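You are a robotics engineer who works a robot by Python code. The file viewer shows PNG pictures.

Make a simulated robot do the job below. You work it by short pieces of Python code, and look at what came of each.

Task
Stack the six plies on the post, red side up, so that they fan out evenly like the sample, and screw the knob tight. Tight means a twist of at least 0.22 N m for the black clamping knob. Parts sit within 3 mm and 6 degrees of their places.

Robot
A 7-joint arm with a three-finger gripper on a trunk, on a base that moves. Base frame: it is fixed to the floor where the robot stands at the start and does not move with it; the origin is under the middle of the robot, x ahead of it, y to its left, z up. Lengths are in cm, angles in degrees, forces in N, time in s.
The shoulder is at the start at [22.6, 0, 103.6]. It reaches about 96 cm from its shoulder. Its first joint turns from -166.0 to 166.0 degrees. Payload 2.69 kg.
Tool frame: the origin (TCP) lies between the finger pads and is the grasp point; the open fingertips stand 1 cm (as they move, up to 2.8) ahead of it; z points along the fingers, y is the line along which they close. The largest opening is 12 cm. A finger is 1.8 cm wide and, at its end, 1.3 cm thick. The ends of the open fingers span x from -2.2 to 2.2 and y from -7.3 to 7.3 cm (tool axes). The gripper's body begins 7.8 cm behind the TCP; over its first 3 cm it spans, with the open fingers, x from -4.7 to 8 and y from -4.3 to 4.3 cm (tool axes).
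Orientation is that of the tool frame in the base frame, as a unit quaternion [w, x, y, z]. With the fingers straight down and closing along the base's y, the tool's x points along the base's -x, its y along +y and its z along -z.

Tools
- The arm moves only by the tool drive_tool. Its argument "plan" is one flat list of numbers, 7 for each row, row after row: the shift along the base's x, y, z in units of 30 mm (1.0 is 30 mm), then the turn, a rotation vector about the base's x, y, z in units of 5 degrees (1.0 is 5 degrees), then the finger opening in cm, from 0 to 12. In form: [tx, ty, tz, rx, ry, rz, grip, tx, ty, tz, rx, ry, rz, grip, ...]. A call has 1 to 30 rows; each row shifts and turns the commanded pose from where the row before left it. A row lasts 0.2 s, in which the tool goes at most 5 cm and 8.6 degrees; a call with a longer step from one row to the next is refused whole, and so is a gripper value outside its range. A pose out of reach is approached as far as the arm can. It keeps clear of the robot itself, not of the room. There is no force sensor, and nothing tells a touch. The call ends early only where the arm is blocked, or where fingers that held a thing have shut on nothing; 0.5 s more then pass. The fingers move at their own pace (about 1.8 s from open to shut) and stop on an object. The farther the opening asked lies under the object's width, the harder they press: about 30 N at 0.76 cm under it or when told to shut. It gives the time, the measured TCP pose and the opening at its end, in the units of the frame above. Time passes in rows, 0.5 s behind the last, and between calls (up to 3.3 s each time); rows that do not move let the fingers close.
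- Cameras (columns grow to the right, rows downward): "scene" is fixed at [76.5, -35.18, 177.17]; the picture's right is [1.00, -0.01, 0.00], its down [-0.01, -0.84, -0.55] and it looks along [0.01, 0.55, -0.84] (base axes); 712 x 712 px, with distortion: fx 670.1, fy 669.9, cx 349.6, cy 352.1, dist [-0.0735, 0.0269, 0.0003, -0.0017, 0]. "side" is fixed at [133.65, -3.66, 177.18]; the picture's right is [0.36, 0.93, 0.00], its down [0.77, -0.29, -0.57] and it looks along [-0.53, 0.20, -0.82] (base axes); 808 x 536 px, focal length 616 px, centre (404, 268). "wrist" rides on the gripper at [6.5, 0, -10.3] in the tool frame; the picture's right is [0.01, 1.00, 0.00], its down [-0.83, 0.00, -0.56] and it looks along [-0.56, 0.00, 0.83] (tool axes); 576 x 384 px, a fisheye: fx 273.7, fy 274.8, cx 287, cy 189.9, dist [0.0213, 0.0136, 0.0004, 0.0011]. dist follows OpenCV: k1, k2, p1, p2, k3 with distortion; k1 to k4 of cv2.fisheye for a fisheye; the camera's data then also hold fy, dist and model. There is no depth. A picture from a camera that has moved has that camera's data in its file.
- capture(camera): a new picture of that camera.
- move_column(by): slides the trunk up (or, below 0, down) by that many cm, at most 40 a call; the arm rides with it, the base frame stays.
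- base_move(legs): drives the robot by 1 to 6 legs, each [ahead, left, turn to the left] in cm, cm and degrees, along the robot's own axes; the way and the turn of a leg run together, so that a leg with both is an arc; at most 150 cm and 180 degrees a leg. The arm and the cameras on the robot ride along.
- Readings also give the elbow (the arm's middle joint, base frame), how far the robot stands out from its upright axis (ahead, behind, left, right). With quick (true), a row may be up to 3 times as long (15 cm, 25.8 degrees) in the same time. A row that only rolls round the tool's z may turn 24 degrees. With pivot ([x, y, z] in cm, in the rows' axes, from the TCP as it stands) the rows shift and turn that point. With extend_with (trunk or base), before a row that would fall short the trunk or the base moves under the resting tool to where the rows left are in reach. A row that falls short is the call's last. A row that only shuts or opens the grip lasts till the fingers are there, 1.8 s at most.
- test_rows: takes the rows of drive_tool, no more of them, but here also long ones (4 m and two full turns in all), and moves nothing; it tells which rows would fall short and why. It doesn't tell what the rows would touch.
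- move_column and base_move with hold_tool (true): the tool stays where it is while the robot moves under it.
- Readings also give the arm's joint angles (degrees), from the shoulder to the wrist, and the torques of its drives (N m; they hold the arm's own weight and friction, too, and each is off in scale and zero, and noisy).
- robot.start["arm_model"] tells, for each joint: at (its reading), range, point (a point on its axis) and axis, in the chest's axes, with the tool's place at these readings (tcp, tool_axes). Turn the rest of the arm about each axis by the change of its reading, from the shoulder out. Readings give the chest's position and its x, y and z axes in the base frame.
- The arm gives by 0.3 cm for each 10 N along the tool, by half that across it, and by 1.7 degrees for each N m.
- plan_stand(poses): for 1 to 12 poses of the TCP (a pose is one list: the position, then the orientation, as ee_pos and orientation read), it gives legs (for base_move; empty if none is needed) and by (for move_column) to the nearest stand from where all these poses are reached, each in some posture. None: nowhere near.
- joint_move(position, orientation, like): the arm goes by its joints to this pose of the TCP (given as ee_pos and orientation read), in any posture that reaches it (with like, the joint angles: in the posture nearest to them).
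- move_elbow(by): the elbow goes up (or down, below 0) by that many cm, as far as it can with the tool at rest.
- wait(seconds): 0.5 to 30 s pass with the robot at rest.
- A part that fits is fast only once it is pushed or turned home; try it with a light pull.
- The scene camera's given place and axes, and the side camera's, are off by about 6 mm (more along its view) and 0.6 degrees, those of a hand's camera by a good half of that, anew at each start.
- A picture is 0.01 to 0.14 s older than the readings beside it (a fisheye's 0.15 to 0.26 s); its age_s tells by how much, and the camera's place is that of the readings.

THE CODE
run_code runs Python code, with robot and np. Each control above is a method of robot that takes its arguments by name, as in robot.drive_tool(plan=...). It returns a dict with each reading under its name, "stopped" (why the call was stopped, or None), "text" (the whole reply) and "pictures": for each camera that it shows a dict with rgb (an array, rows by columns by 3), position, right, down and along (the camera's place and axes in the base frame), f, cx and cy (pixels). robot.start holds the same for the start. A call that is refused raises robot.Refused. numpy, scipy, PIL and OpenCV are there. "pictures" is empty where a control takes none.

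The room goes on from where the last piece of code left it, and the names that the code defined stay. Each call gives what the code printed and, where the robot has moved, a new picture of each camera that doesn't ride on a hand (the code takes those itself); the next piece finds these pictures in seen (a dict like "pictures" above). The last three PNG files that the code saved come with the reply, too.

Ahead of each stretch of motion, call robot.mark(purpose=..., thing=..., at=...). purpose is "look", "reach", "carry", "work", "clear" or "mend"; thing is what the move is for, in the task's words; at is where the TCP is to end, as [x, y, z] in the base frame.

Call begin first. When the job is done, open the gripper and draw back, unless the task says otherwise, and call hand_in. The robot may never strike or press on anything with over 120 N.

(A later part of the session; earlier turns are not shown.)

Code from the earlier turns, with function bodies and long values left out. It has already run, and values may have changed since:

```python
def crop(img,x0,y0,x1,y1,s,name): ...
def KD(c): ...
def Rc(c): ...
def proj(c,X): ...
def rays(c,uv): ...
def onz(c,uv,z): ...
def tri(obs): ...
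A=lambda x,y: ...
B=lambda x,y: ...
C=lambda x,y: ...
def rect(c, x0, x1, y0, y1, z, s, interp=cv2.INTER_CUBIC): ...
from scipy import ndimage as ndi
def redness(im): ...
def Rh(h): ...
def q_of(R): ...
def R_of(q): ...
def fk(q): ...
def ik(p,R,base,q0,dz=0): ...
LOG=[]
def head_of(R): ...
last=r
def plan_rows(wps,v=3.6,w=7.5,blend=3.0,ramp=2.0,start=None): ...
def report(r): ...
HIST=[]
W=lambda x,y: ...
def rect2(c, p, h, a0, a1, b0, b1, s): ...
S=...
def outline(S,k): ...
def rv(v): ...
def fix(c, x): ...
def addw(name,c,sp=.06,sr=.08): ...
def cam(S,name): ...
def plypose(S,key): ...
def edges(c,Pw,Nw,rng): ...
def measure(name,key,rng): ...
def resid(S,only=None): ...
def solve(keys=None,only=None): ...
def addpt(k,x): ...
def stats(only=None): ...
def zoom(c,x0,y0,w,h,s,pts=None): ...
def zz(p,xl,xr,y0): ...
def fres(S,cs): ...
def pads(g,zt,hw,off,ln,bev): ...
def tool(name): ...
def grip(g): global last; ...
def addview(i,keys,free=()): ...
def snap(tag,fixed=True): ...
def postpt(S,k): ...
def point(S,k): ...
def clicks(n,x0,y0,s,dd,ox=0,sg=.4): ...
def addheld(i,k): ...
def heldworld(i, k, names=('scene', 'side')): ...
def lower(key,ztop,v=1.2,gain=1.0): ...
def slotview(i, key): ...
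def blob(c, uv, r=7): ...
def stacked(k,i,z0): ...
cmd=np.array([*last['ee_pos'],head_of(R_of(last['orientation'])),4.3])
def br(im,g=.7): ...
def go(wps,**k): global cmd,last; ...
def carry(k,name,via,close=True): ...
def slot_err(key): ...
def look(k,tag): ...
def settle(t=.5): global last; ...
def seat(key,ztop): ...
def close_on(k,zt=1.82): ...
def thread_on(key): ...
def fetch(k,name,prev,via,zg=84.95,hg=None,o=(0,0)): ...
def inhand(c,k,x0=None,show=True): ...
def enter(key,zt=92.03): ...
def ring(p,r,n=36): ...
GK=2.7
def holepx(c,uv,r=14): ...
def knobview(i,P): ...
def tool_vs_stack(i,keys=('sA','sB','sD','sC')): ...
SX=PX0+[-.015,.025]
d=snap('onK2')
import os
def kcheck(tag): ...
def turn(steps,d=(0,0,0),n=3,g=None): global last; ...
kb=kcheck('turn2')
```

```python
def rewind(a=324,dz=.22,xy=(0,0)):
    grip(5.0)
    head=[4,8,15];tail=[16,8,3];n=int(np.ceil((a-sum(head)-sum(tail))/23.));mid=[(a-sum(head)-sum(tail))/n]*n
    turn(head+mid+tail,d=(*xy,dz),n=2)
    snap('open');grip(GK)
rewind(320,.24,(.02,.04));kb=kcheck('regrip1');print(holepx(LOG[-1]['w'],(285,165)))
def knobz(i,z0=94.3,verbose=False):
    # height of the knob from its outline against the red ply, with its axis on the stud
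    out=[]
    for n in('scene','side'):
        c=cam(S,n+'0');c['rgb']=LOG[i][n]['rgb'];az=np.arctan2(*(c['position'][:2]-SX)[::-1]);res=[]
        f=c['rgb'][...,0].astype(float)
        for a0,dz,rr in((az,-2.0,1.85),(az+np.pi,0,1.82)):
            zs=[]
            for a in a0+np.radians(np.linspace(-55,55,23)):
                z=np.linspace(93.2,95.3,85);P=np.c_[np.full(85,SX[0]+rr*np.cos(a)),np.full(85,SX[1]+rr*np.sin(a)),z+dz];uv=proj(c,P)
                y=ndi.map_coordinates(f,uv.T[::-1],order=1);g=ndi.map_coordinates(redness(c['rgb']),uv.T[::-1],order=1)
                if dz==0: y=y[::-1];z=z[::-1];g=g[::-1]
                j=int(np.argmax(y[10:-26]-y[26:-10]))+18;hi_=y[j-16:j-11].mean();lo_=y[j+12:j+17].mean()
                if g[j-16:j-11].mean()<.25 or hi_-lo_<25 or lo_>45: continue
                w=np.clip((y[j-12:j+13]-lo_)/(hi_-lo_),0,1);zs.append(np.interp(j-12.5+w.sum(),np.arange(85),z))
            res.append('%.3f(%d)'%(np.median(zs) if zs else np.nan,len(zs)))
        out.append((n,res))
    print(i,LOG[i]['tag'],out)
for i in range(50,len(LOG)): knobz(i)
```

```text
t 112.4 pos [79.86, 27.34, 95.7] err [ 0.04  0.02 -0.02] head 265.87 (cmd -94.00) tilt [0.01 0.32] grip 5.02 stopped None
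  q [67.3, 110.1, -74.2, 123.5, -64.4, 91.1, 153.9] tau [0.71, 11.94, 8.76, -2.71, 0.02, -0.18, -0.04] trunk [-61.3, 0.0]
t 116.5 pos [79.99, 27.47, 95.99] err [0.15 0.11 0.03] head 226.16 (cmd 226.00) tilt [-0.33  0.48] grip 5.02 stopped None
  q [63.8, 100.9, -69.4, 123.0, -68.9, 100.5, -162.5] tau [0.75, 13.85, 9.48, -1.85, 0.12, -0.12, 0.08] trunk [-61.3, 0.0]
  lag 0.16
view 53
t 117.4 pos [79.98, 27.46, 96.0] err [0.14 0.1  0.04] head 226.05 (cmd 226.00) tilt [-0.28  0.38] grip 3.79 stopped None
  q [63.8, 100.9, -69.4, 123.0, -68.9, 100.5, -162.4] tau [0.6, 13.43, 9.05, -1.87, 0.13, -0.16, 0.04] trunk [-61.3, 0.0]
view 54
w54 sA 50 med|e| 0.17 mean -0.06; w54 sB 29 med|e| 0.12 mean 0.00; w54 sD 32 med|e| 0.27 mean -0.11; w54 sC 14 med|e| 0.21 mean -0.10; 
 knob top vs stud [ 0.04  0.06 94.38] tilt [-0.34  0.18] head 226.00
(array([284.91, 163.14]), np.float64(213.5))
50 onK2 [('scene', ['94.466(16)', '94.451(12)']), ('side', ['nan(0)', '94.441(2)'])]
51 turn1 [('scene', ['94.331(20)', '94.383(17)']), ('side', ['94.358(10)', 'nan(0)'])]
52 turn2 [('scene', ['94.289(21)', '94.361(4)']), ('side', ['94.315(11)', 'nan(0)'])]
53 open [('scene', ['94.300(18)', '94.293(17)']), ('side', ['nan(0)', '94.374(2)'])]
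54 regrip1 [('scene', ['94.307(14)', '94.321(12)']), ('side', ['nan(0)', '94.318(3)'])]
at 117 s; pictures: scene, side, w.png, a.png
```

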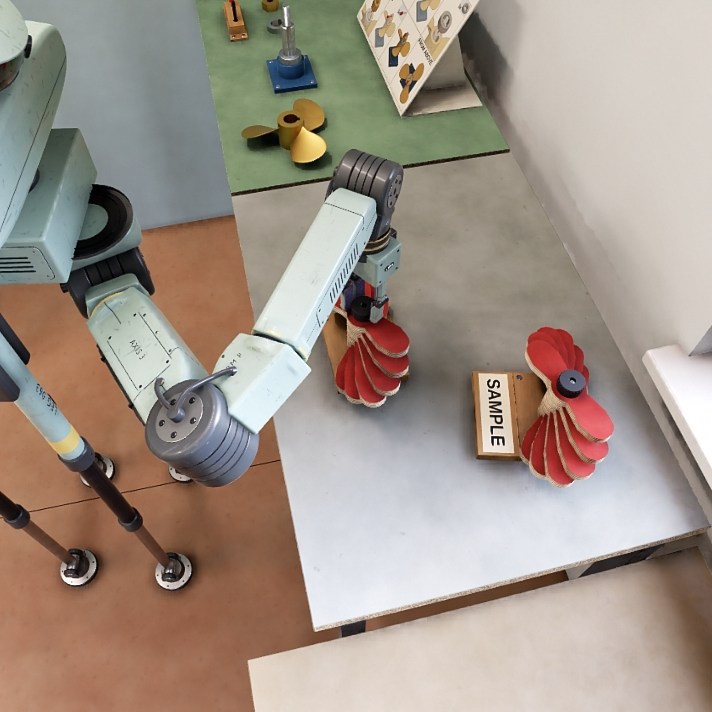

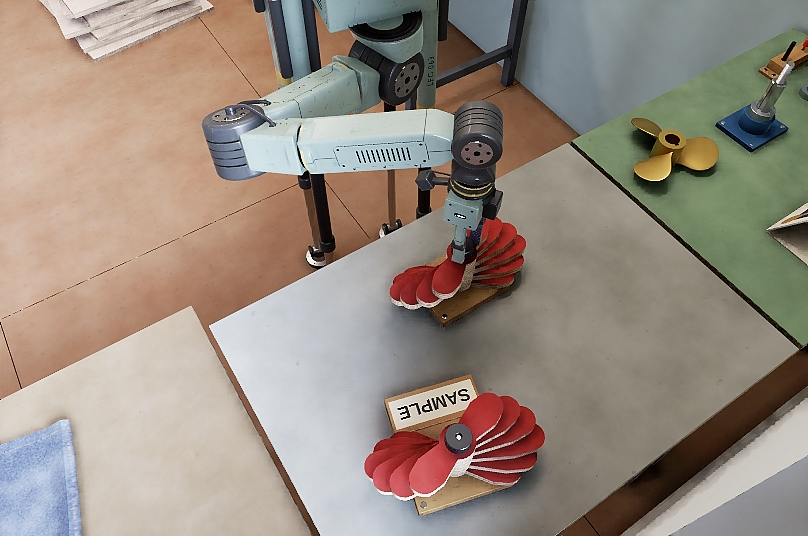

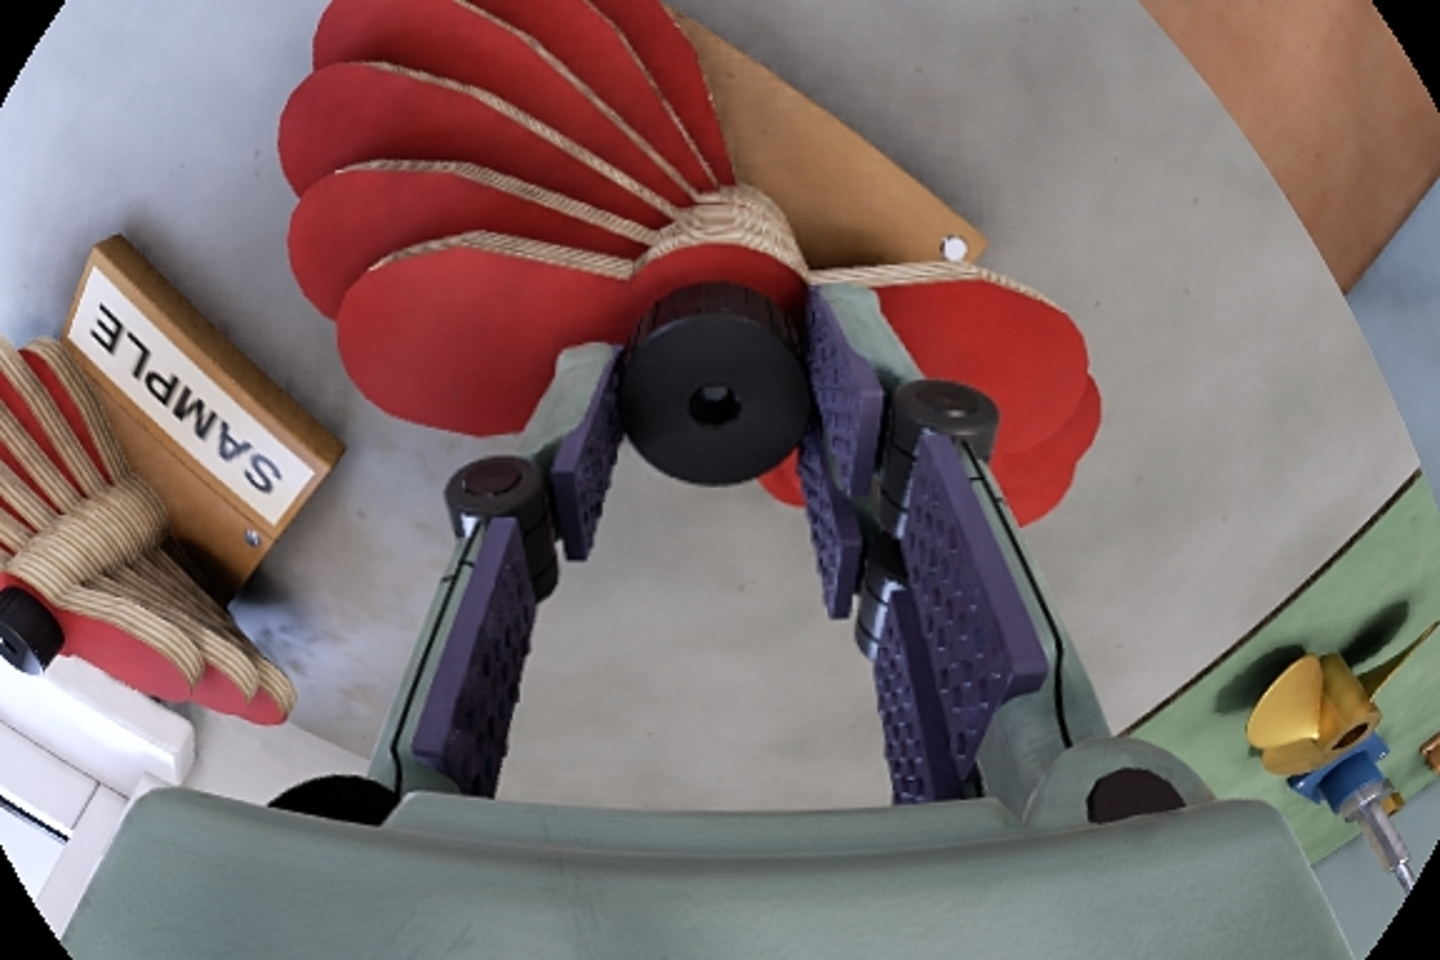

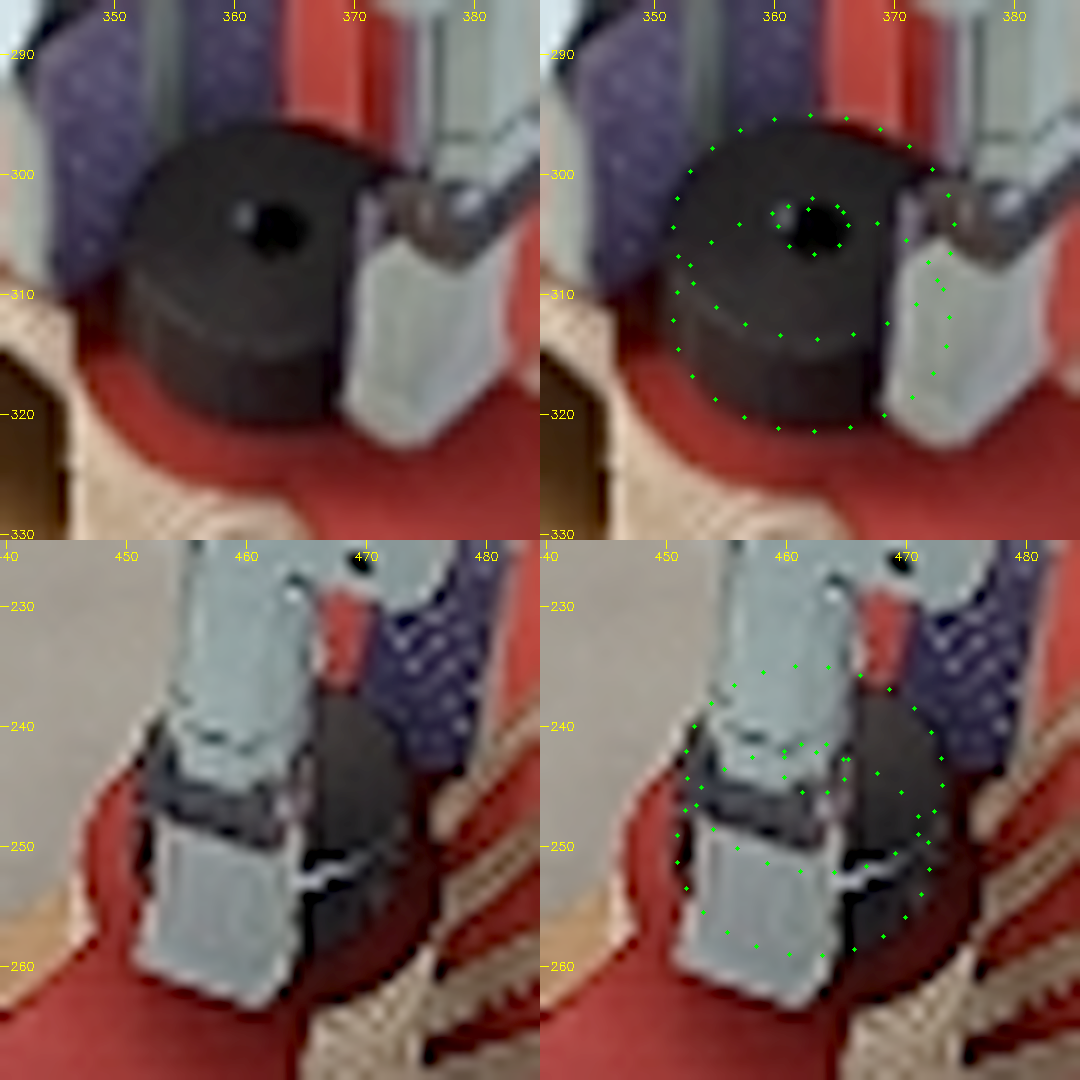

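```python
turn([-4,-8,-8,-15,-20,-20,-20,-20,-20,-16,-9],d=(0,0,-.25));snap('turn3');knobz(len(LOG)-1)
if abs(last['joint torques'][6])<.15:
    turn([-4,-8,-8,-15,-20,-20,-20,-20,-20,-16,-9],d=(0,0,-.08));kb=kcheck('turn4');knobz(len(LOG)-1)
```

```text
t 120.0 pos [79.75, 27.4, 96.02] err [-0.09  0.04  0.31] head 66.17 (cmd 66.00) tilt [ 0.31 -0.48] grip 3.79 stopped None
  q [66.8, 109.4, -73.5, 123.7, -65.2, 92.5, -5.4] tau [0.3, 11.17, 7.78, -3.02, -0.08, -1.07, 0.03] trunk [-61.3, 0.0]
  lag 0.17
view 55
55 turn3 [('scene', ['94.294(16)', '94.238(23)']), ('side', ['nan(0)', 'nan(0)'])]
t 122.6 pos [79.84, 27.56, 95.95] err [0.   0.2  0.32] head 265.70 (cmd -94.00) tilt [-0.23  0.41] grip 3.79 stopped None
  q [66.9, 110.6, -74.4, 123.2, -63.9, 91.0, 154.0] tau [0.73, 11.59, 6.96, -1.5, 0.3, -0.19, 0.09] trunk [-61.3, 0.0]
  lag -0.30
view 56
w56 sA 36 med|e| 0.11 mean -0.03; w56 sB 3 med|e| 0.24 mean 0.06; w56 sD 6 med|e| 0.35 mean -0.31; w56 sC 11 med|e| 0.12 mean -0.02; 
 knob top vs stud [-0.    0.05 94.29] tilt [-0.31  0.06] head 266.36
56 turn4 [('scene', ['94.206(21)', '94.266(6)']), ('side', ['94.169(11)', 'nan(0)'])]
at 123 s; pictures: scene, side, w.png, a.png
```

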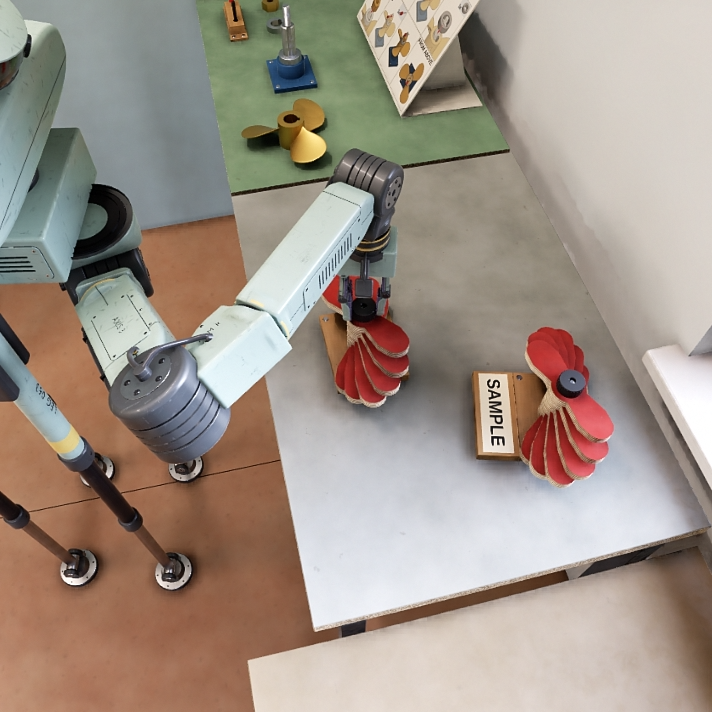

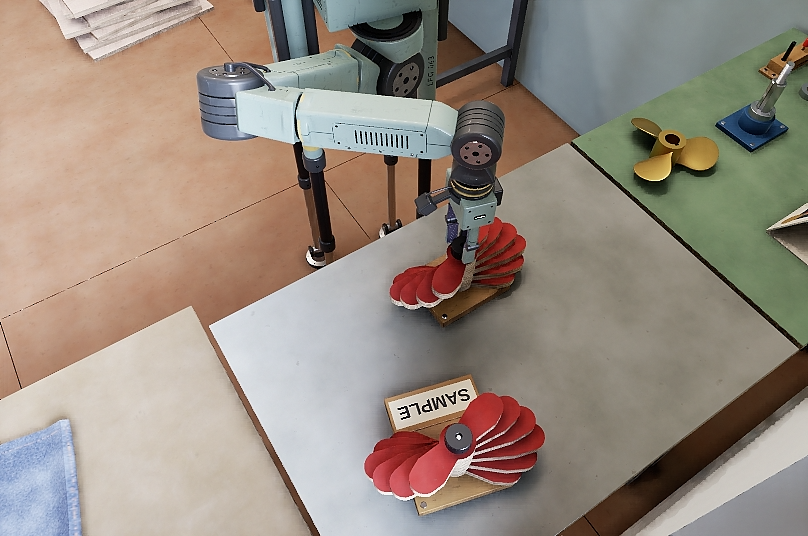

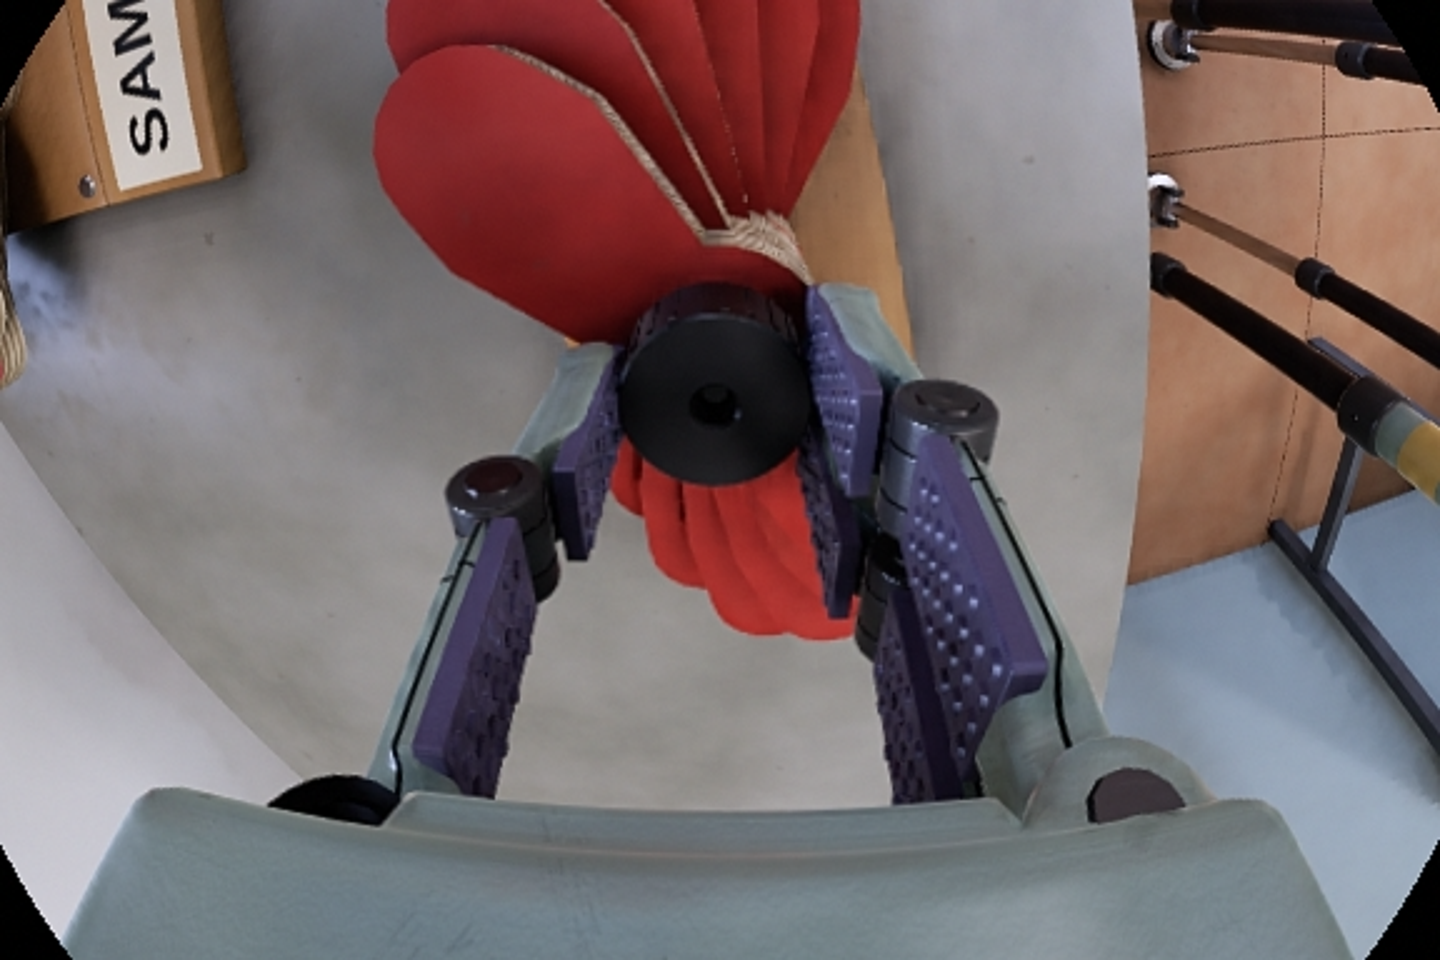

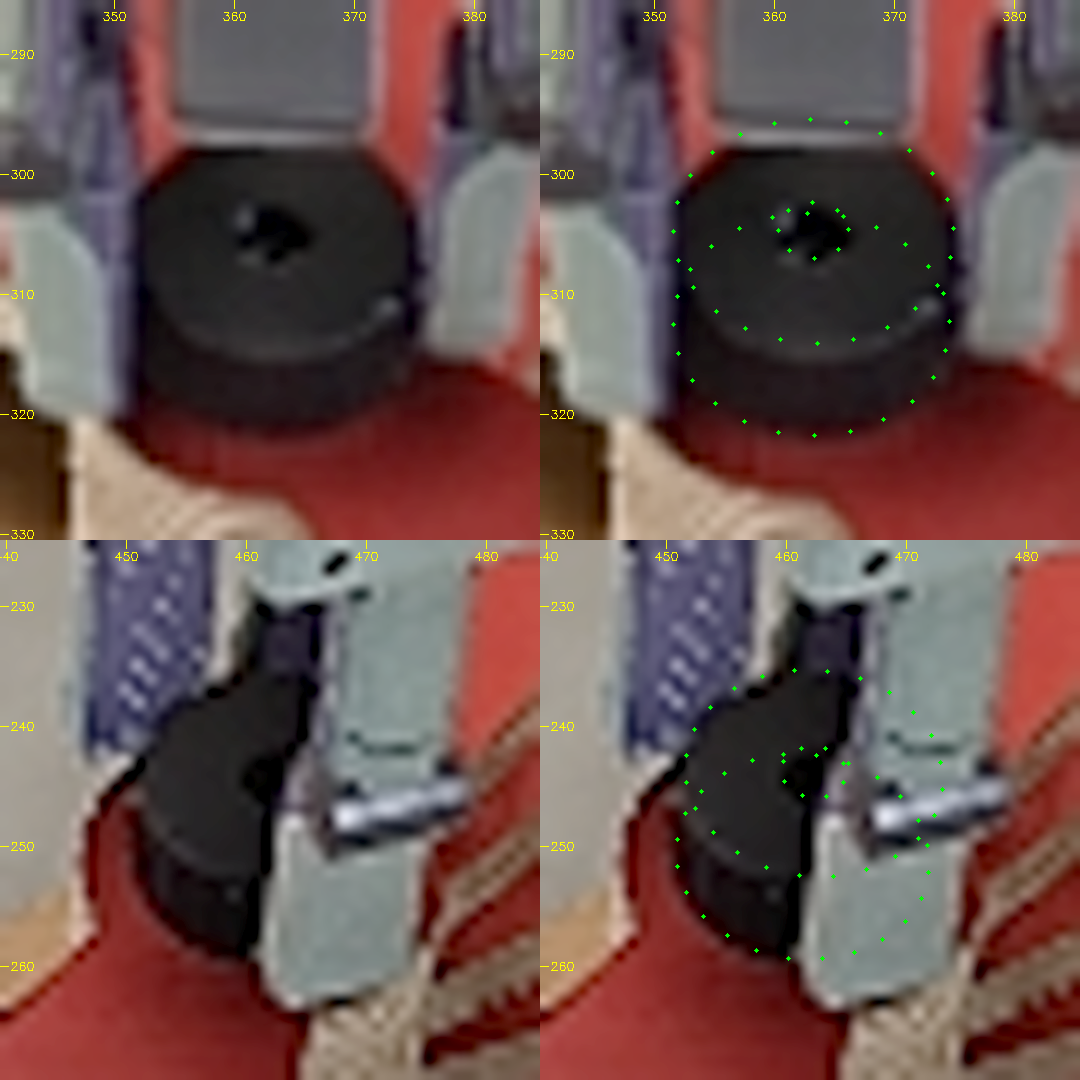

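```python
def tightish(): return last['joint torques'][6]>.2
rewind(320,.17);knobz(len(LOG)-1)
turn([-4,-8,-15,-20,-20,-20,-20,-20,-20,-20,-15,-8],d=(0,0,-.13),n=2);snap('turn5');knobz(len(LOG)-1)
if not tightish():
    turn([-7,-15,-18,-18,-18,-18,-16,-13,-7],d=(0,0,-.04),n=1);kb=kcheck('turn6');knobz(len(LOG)-1)
```

```text
t 123.1 pos [79.91, 27.47, 95.69] err [0.07 0.11 0.06] head 265.70 (cmd -94.00) tilt [-0.23  0.25] grip 5.07 stopped None
  q [67.1, 110.5, -74.5, 123.5, -64.1, 90.9, 154.2] tau [0.87, 11.85, 8.75, -3.15, -0.01, -0.14, 0.03] trunk [-61.3, 0.0]
t 127.0 pos [80.02, 27.46, 95.82] err [0.18 0.1  0.02] head 226.01 (cmd 226.00) tilt [-0.18  0.42] grip 5.07 stopped None
  q [62.8, 97.8, -68.3, 123.3, -70.7, 103.1, -161.2] tau [0.39, 13.28, 9.02, -1.68, -0.07, -0.16, 0.05] trunk [-61.3, 0.0]
  lag 0.01
view 57
t 128.0 pos [80.02, 27.47, 95.82] err [0.18 0.11 0.02] head 226.01 (cmd 226.00) tilt [-0.18  0.42] grip 3.73 stopped None
  q [62.8, 97.8, -68.3, 123.2, -70.7, 103.0, -161.1] tau [0.81, 13.52, 8.97, -1.87, -0.12, -0.01, -0.04] trunk [-61.3, 0.0]
57 open [('scene', ['94.210(20)', '94.191(17)']), ('side', ['93.864(1)', '94.292(3)'])]
t 130.8 pos [79.73, 27.37, 95.72] err [-0.11  0.01  0.05] head 35.89 (cmd 36.00) tilt [ 0.03 -0.47] grip 3.73 stopped None
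  q [66.8, 110.4, -74.3, 123.6, -64.7, 91.6, 24.5] tau [0.01, 11.83, 8.3, -3.83, -0.78, -1.58, 0.02] trunk [-61.3, 0.0]
  lag -0.11
view 58
58 turn5 [('scene', ['94.139(6)', '94.141(3)']), ('side', ['93.683(1)', 'nan(0)'])]
t 132.9 pos [79.9, 27.59, 95.65] err [0.06 0.23 0.02] head 265.86 (cmd -94.00) tilt [-0.47  0.34] grip 3.73 stopped None
  q [67.1, 110.6, -74.6, 123.2, -64.0, 90.8, 153.7] tau [1.53, 12.05, 7.3, -2.38, -0.11, 0.55, 0.07] trunk [-61.3, 0.0]
  lag -0.14
view 59
w59 sA 35 med|e| 0.28 mean -0.01; w59 sB 3 med|e| 0.95 mean 0.95; w59 sD 6 med|e| 0.92 mean -0.68; w59 sC 9 med|e| 0.94 mean -0.34; 
 knob top vs stud [ 0.07  0.1  94.03] tilt [-0.2  -0.08] head 266.99
59 turn6 [('scene', ['94.088(22)', '94.099(5)']), ('side', ['94.115(11)', 'nan(0)'])]
at 133 s; pictures: scene, side, w.png, a.png
```

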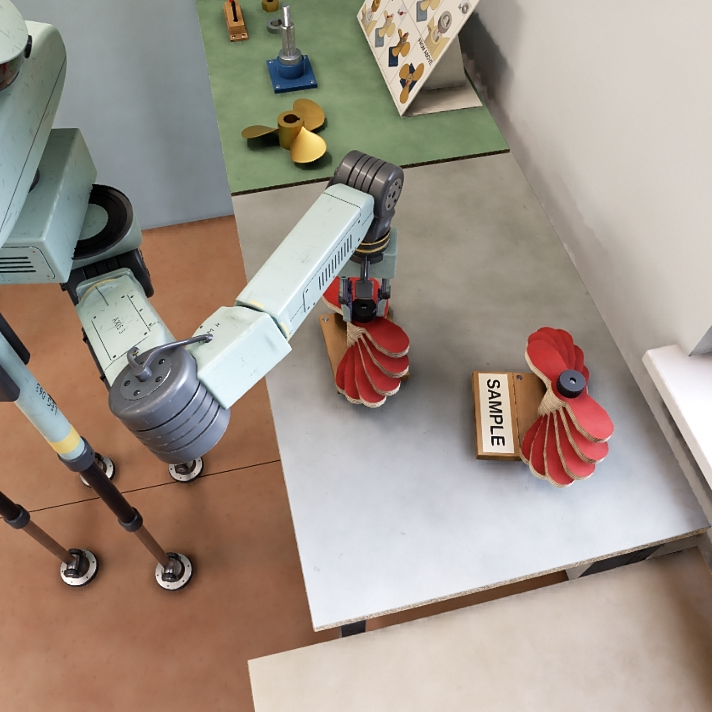

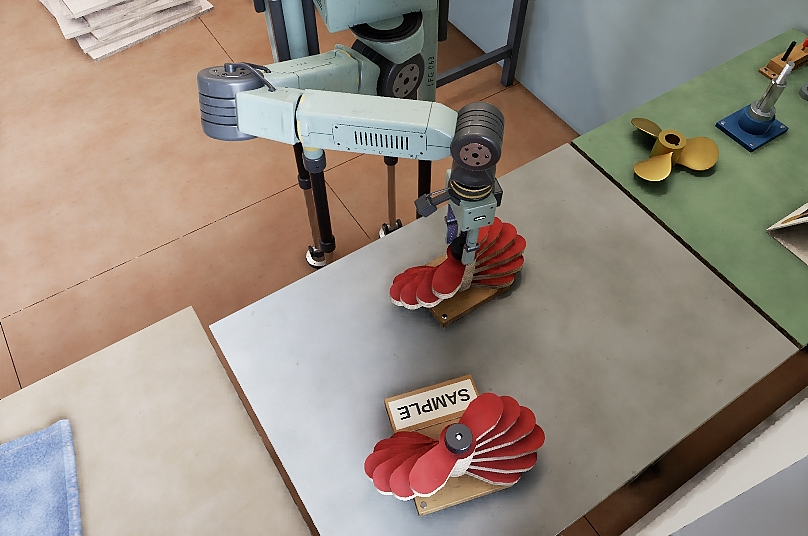

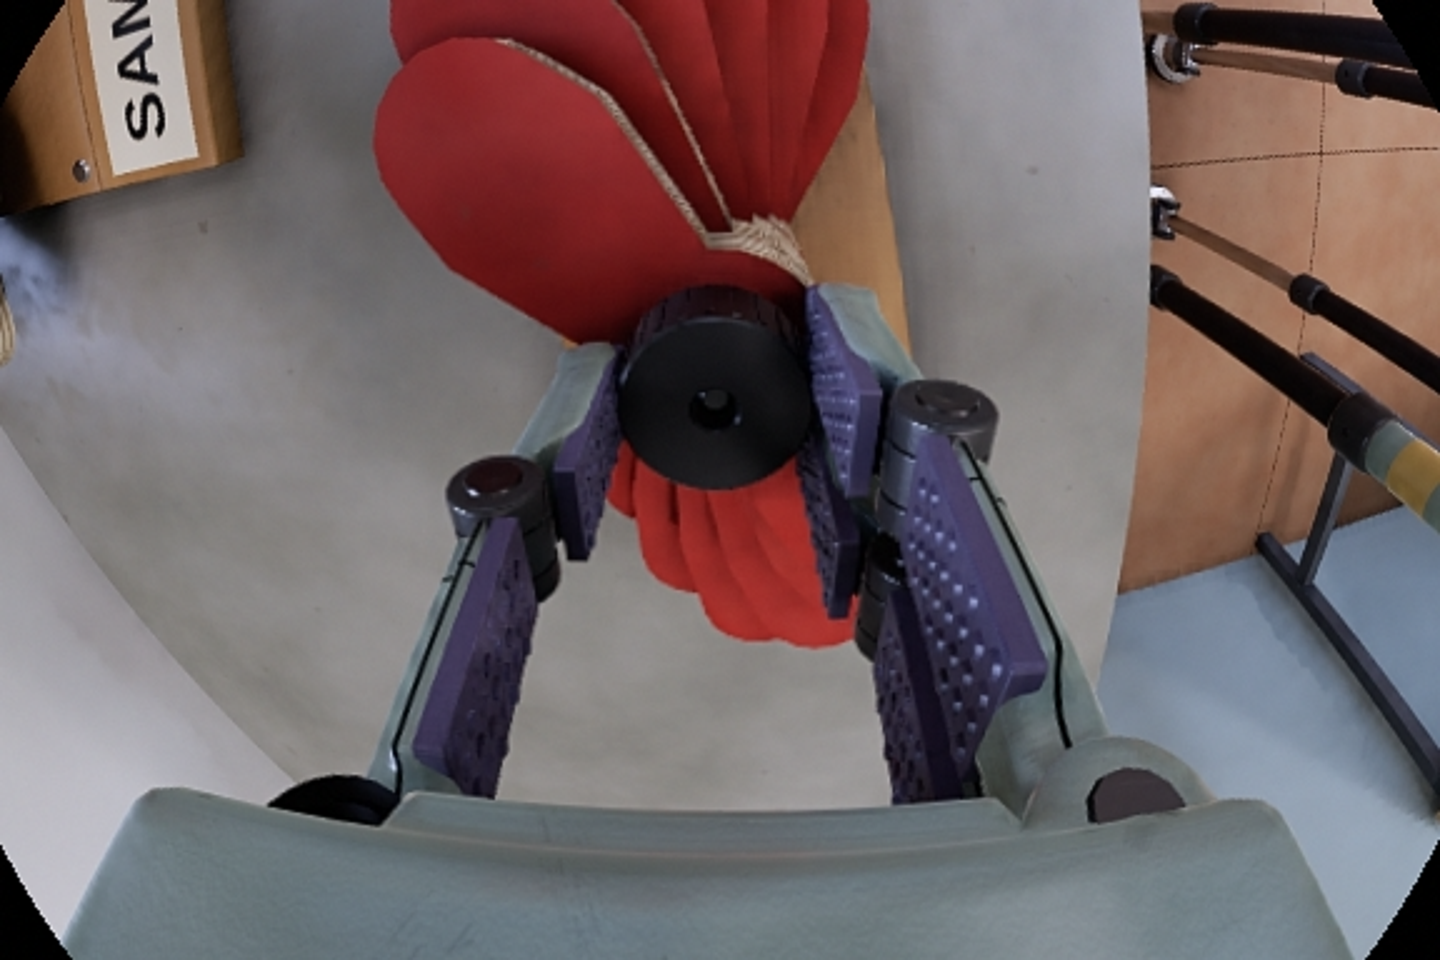

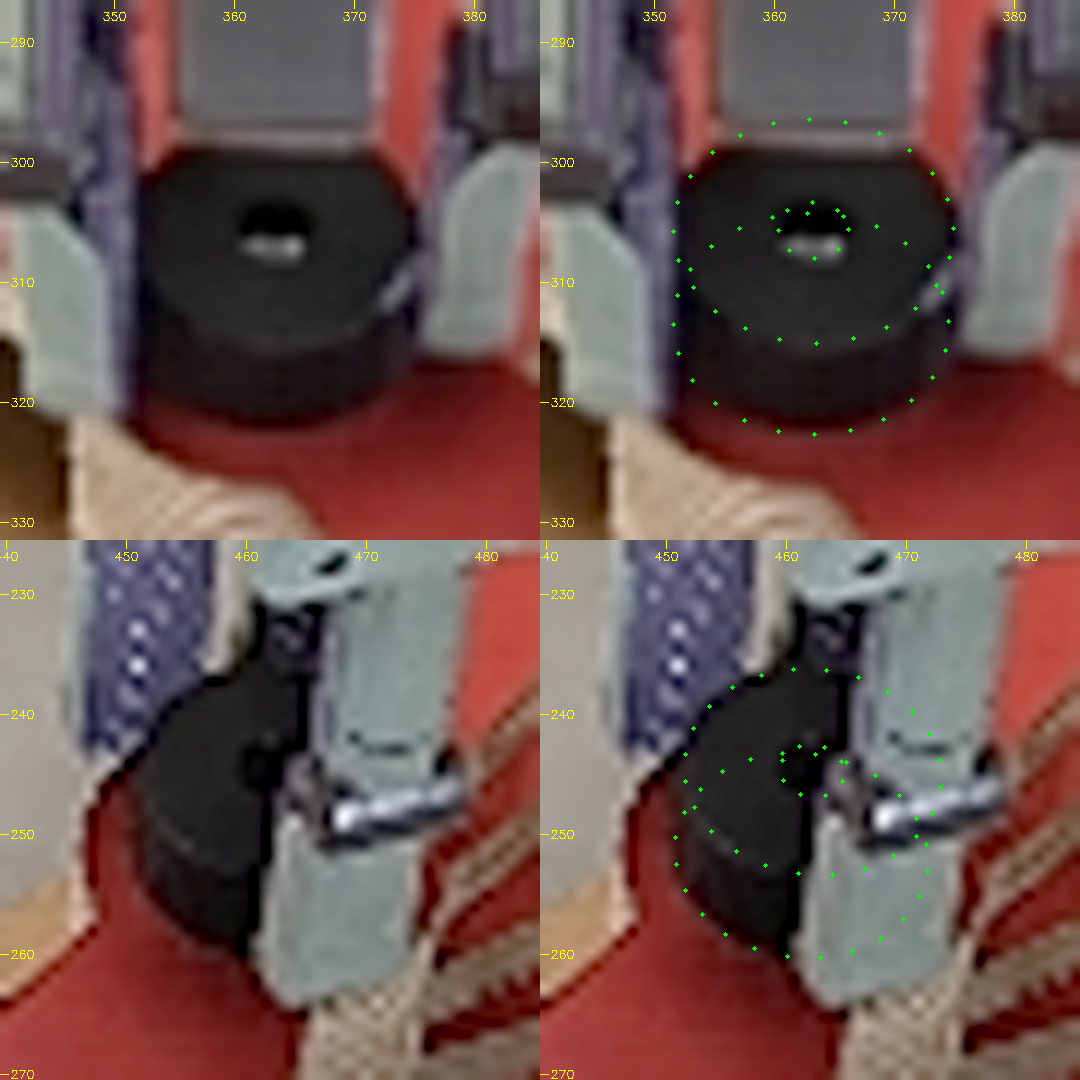

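```python
rewind(320,.05,(-.02,0));knobz(len(LOG)-1)
turn([-4,-8,-15,-18,-18,-18,-18,-18,-15,-8],d=(0,0,-.1),n=2);snap('turn7');knobz(len(LOG)-1)
for j in range(3):
    if last['joint torques'][6]>.17: break
    turn([-7,-11,-12,-12,-11,-7]);snap('turn8');knobz(len(LOG)-1)
knobview(len(LOG)-1,np.r_[SX,93.97])
```

```text
t 133.6 pos [79.93, 27.37, 95.57] err [ 0.09  0.01 -0.06] head 265.86 (cmd -94.00) tilt [-0.47  0.34] grip 5.04 stopped None
  q [67.2, 110.5, -74.6, 123.3, -64.1, 90.8, 153.7] tau [0.47, 11.86, 8.83, -2.98, -0.01, -0.16, -0.04] trunk [-61.3, 0.0]
t 137.5 pos [80.13, 27.52, 95.77] err [0.31 0.16 0.09] head 226.05 (cmd 226.00) tilt [-0.2   0.17] grip 5.04 stopped None
  q [62.4, 97.9, -68.3, 123.2, -70.9, 103.4, -161.0] tau [0.48, 13.8, 8.75, -1.39, -0.06, -0.14, 0.0] trunk [-61.3, 0.0]
  lag 0.05
view 60
t 138.5 pos [80.14, 27.51, 95.77] err [0.32 0.15 0.09] head 225.90 (cmd 226.00) tilt [-0.21 -0.09] grip 3.76 stopped None
  q [62.4, 98.0, -68.3, 123.2, -70.9, 103.4, -160.9] tau [0.39, 13.69, 8.62, -1.18, 0.06, -0.16, 0.06] trunk [-61.3, 0.0]
60 open [('scene', ['94.110(22)', '94.088(17)']), ('side', ['93.834(1)', 'nan(0)'])]
t 140.9 pos [79.89, 27.2, 95.75] err [ 0.07 -0.16  0.17] head 86.03 (cmd 86.00) tilt [ 0.07 -0.41] grip 3.76 stopped None
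  q [66.8, 109.2, -73.8, 123.7, -65.4, 92.5, -25.4] tau [-0.93, 11.65, 8.8, -2.52, 0.22, -1.61, 0.05] trunk [-61.3, 0.0]
  lag 0.03
view 61
61 turn7 [('scene', ['94.073(22)', '94.025(19)']), ('side', ['93.990(2)', '94.071(2)'])]
t 142.4 pos [79.72, 27.42, 95.62] err [-0.1   0.06  0.04] head 25.88 (cmd 26.00) tilt [-0.53 -0.24] grip 3.76 stopped None
  q [66.3, 108.5, -73.6, 123.5, -65.4, 93.3, 35.1] tau [0.43, 12.44, 8.17, -3.93, -1.21, -0.77, 0.05] trunk [-61.3, 0.0]
  lag -0.12
view 62
62 turn8 [('scene', ['94.060(2)', '94.068(3)']), ('side', ['nan(0)', 'nan(0)'])]
t 143.9 pos [79.7, 27.63, 95.68] err [-0.12  0.27  0.1 ] head 325.92 (cmd -34.00) tilt [-0.33  0.1 ] grip 3.76 stopped None
  q [67.1, 110.9, -74.7, 123.6, -64.0, 90.6, 94.0] tau [0.94, 12.41, 8.04, -3.72, -1.18, -0.71, 0.09] trunk [-61.3, 0.0]
  lag -0.08
view 63
63 turn8 [('scene', ['93.939(6)', 'nan(0)']), ('side', ['93.966(18)', 'nan(0)'])]
t 145.4 pos [79.9, 27.59, 95.65] err [0.08 0.23 0.07] head 266.19 (cmd -94.00) tilt [-0.07  0.41] grip 3.76 stopped None
  q [67.1, 110.3, -74.4, 123.5, -64.3, 90.8, 153.7] tau [2.61, 12.28, 6.74, -2.5, -0.29, 1.02, 0.07] trunk [-61.3, 0.0]
  lag 0.19
view 64
64 turn8 [('scene', ['93.997(22)', '94.014(5)']), ('side', ['93.974(13)', 'nan(0)'])]
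at 145 s; pictures: scene, side, w.png, a.png
```

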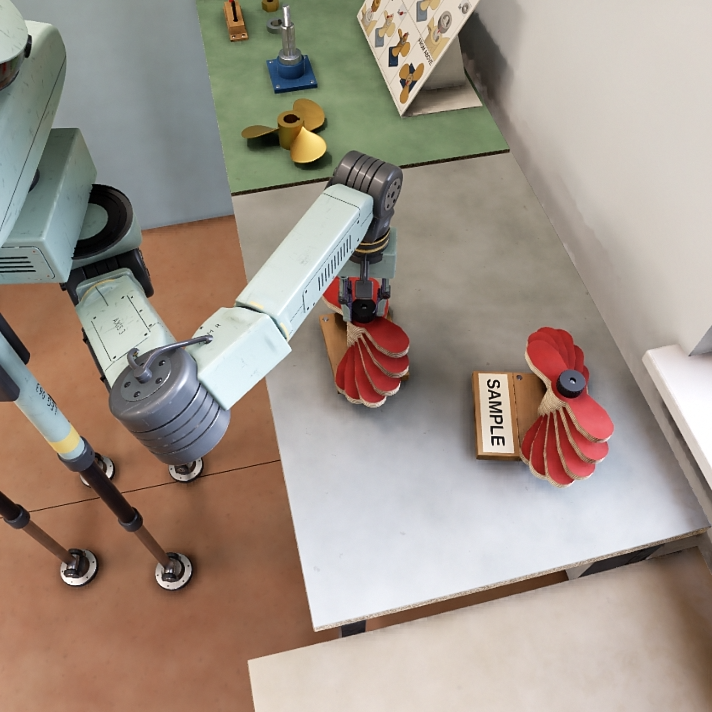

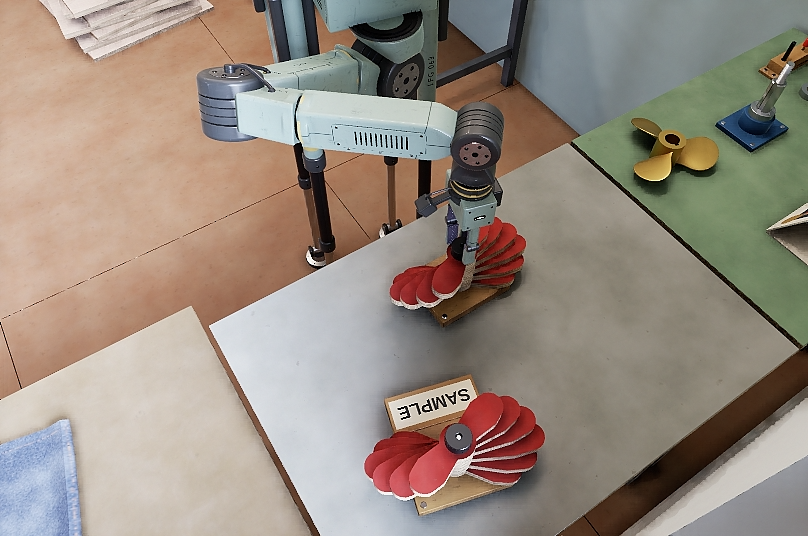

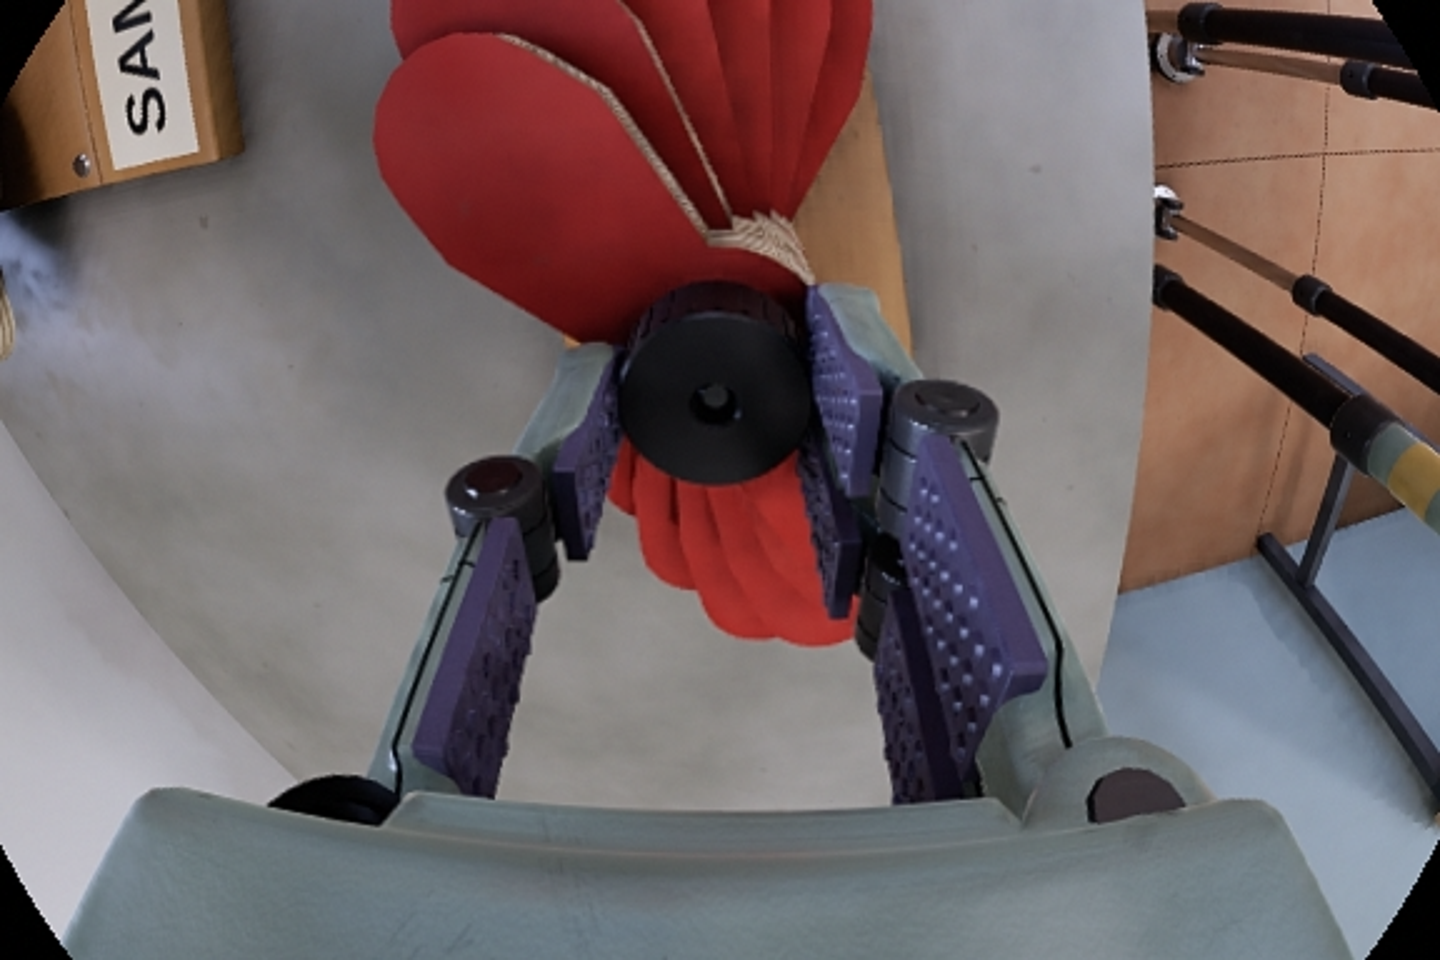

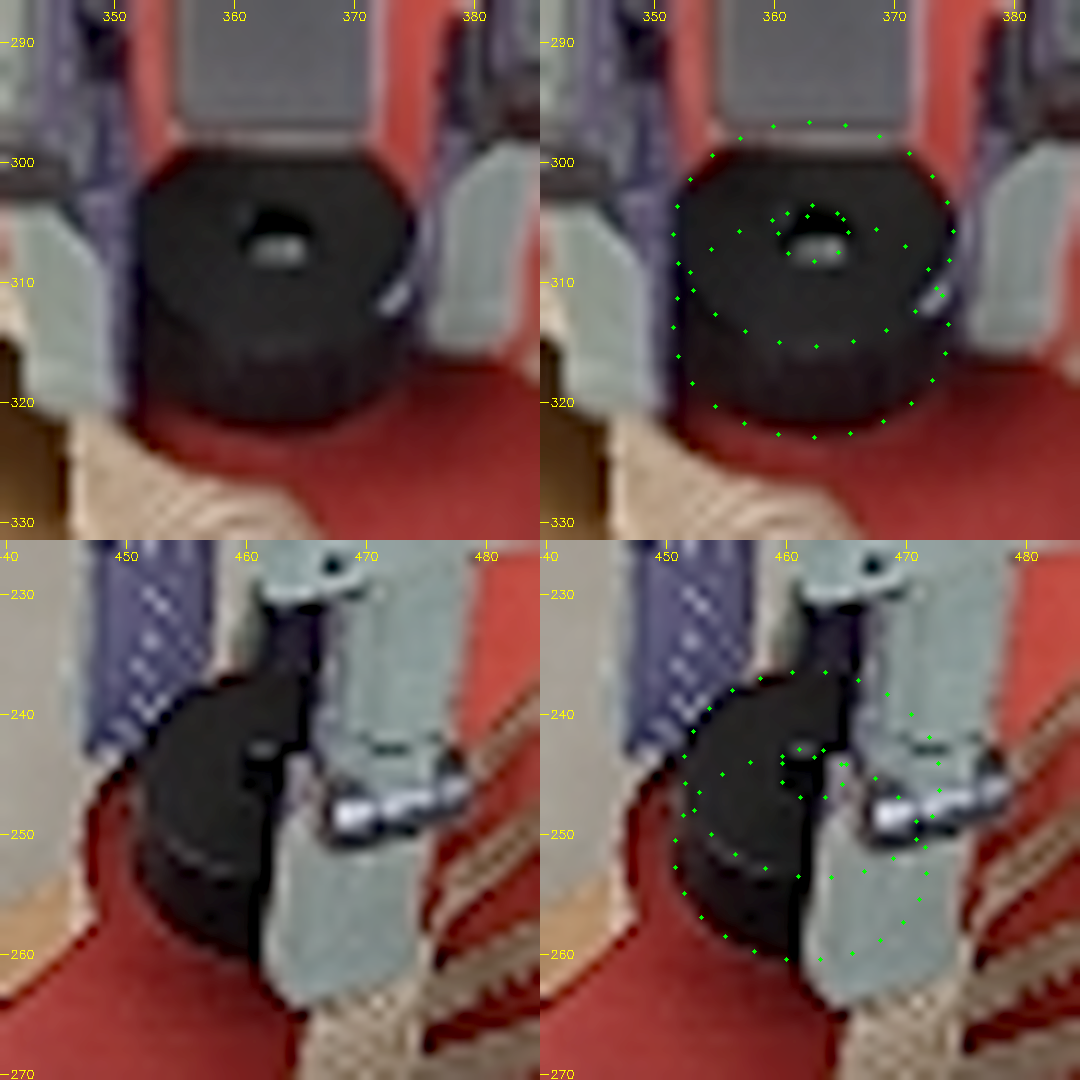

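```python
rewind(260,.02,(0,0));knobz(len(LOG)-1)
turn([-5,-8,-8,-8,-7,-4],d=(0,0,-.06),n=2)
for j in range(7):
    if last['joint torques'][6]>.16: break
    turn([-6,-9,-9,-6])
snap('turn9');knobz(len(LOG)-1);knobview(len(LOG)-1,np.r_[SX,93.95])
```

```text
t 146.0 pos [79.94, 27.52, 95.5] err [ 0.12  0.16 -0.08] head 265.95 (cmd -94.00) tilt [-0.16  0.01] grip 4.96 stopped None
  q [67.2, 110.3, -74.6, 123.6, -64.5, 90.8, 153.9] tau [0.74, 11.8, 8.5, -3.23, 0.1, -0.16, 0.0] trunk [-61.3, 0.0]
t 149.3 pos [79.86, 27.42, 95.67] err [0.04 0.06 0.07] head 165.99 (cmd 166.00) tilt [0.13 0.1 ] grip 4.96 stopped None
  q [65.0, 102.8, -70.5, 123.9, -68.5, 98.1, -102.8] tau [0.34, 12.9, 9.1, -2.12, -0.01, -0.08, 0.01] trunk [-61.3, 0.0]
  lag -0.01
view 65
t 150.4 pos [79.85, 27.43, 95.68] err [0.03 0.07 0.08] head 166.10 (cmd 166.00) tilt [0.26 0.2 ] grip 3.71 stopped None
  q [65.0, 102.8, -70.5, 123.9, -68.5, 98.1, -102.9] tau [0.73, 12.69, 9.06, -2.39, -0.09, -0.14, 0.02] trunk [-61.3, 0.0]
65 open [('scene', ['93.949(8)', '93.983(4)']), ('side', ['93.977(18)', 'nan(0)'])]
t 152.0 pos [79.87, 27.48, 95.57] err [0.05 0.12 0.03] head 125.90 (cmd 126.00) tilt [0.15 0.05] grip 3.71 stopped None
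  q [66.9, 109.2, -73.6, 123.9, -65.3, 92.1, -65.1] tau [0.93, 11.98, 7.53, -3.15, -0.45, -0.53, 0.01] trunk [-61.3, 0.0]
  lag -0.10
t 153.1 pos [79.89, 27.5, 95.56] err [0.07 0.14 0.02] head 96.00 (cmd 96.00) tilt [ 0.26 -0.23] grip 3.71 stopped None
  q [67.3, 111.1, -74.6, 123.9, -64.3, 90.3, -36.0] tau [0.98, 12.09, 7.89, -3.25, -0.49, -0.71, 0.06] trunk [-61.3, 0.0]
  lag -0.00
t 154.2 pos [79.95, 27.52, 95.74] err [0.13 0.16 0.2 ] head 66.17 (cmd 66.00) tilt [ 0.19 -0.29] grip 3.71 stopped None
  q [66.5, 108.9, -73.5, 123.7, -65.6, 92.7, -5.1] tau [0.89, 12.19, 8.1, -3.26, -0.38, -0.63, 0.0] trunk [-61.3, 0.0]
  lag 0.17
t 155.3 pos [79.98, 27.51, 95.73] err [0.16 0.15 0.19] head 36.25 (cmd 36.00) tilt [ 0.14 -0.44] grip 3.71 stopped None
  q [66.7, 110.1, -74.0, 123.6, -64.9, 91.7, 24.3] tau [0.35, 11.98, 7.17, -1.4, 0.51, -0.03, 0.15] trunk [-61.3, 0.0]
  lag 0.25
t 156.4 pos [80.0, 27.49, 95.72] err [0.18 0.13 0.18] head 6.30 (cmd 6.00) tilt [ 0.14 -0.45] grip 3.71 stopped None
  q [66.7, 109.8, -74.0, 123.7, -65.1, 91.8, 54.3] tau [0.76, 11.41, 6.65, -1.52, 0.49, 0.03, 0.22] trunk [-61.3, 0.0]
  lag 0.30
view 66
66 turn9 [('scene', ['nan(0)', 'nan(0)']), ('side', ['93.836(3)', '94.596(1)'])]
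at 156 s; pictures: scene, side, w.png, a.png
```

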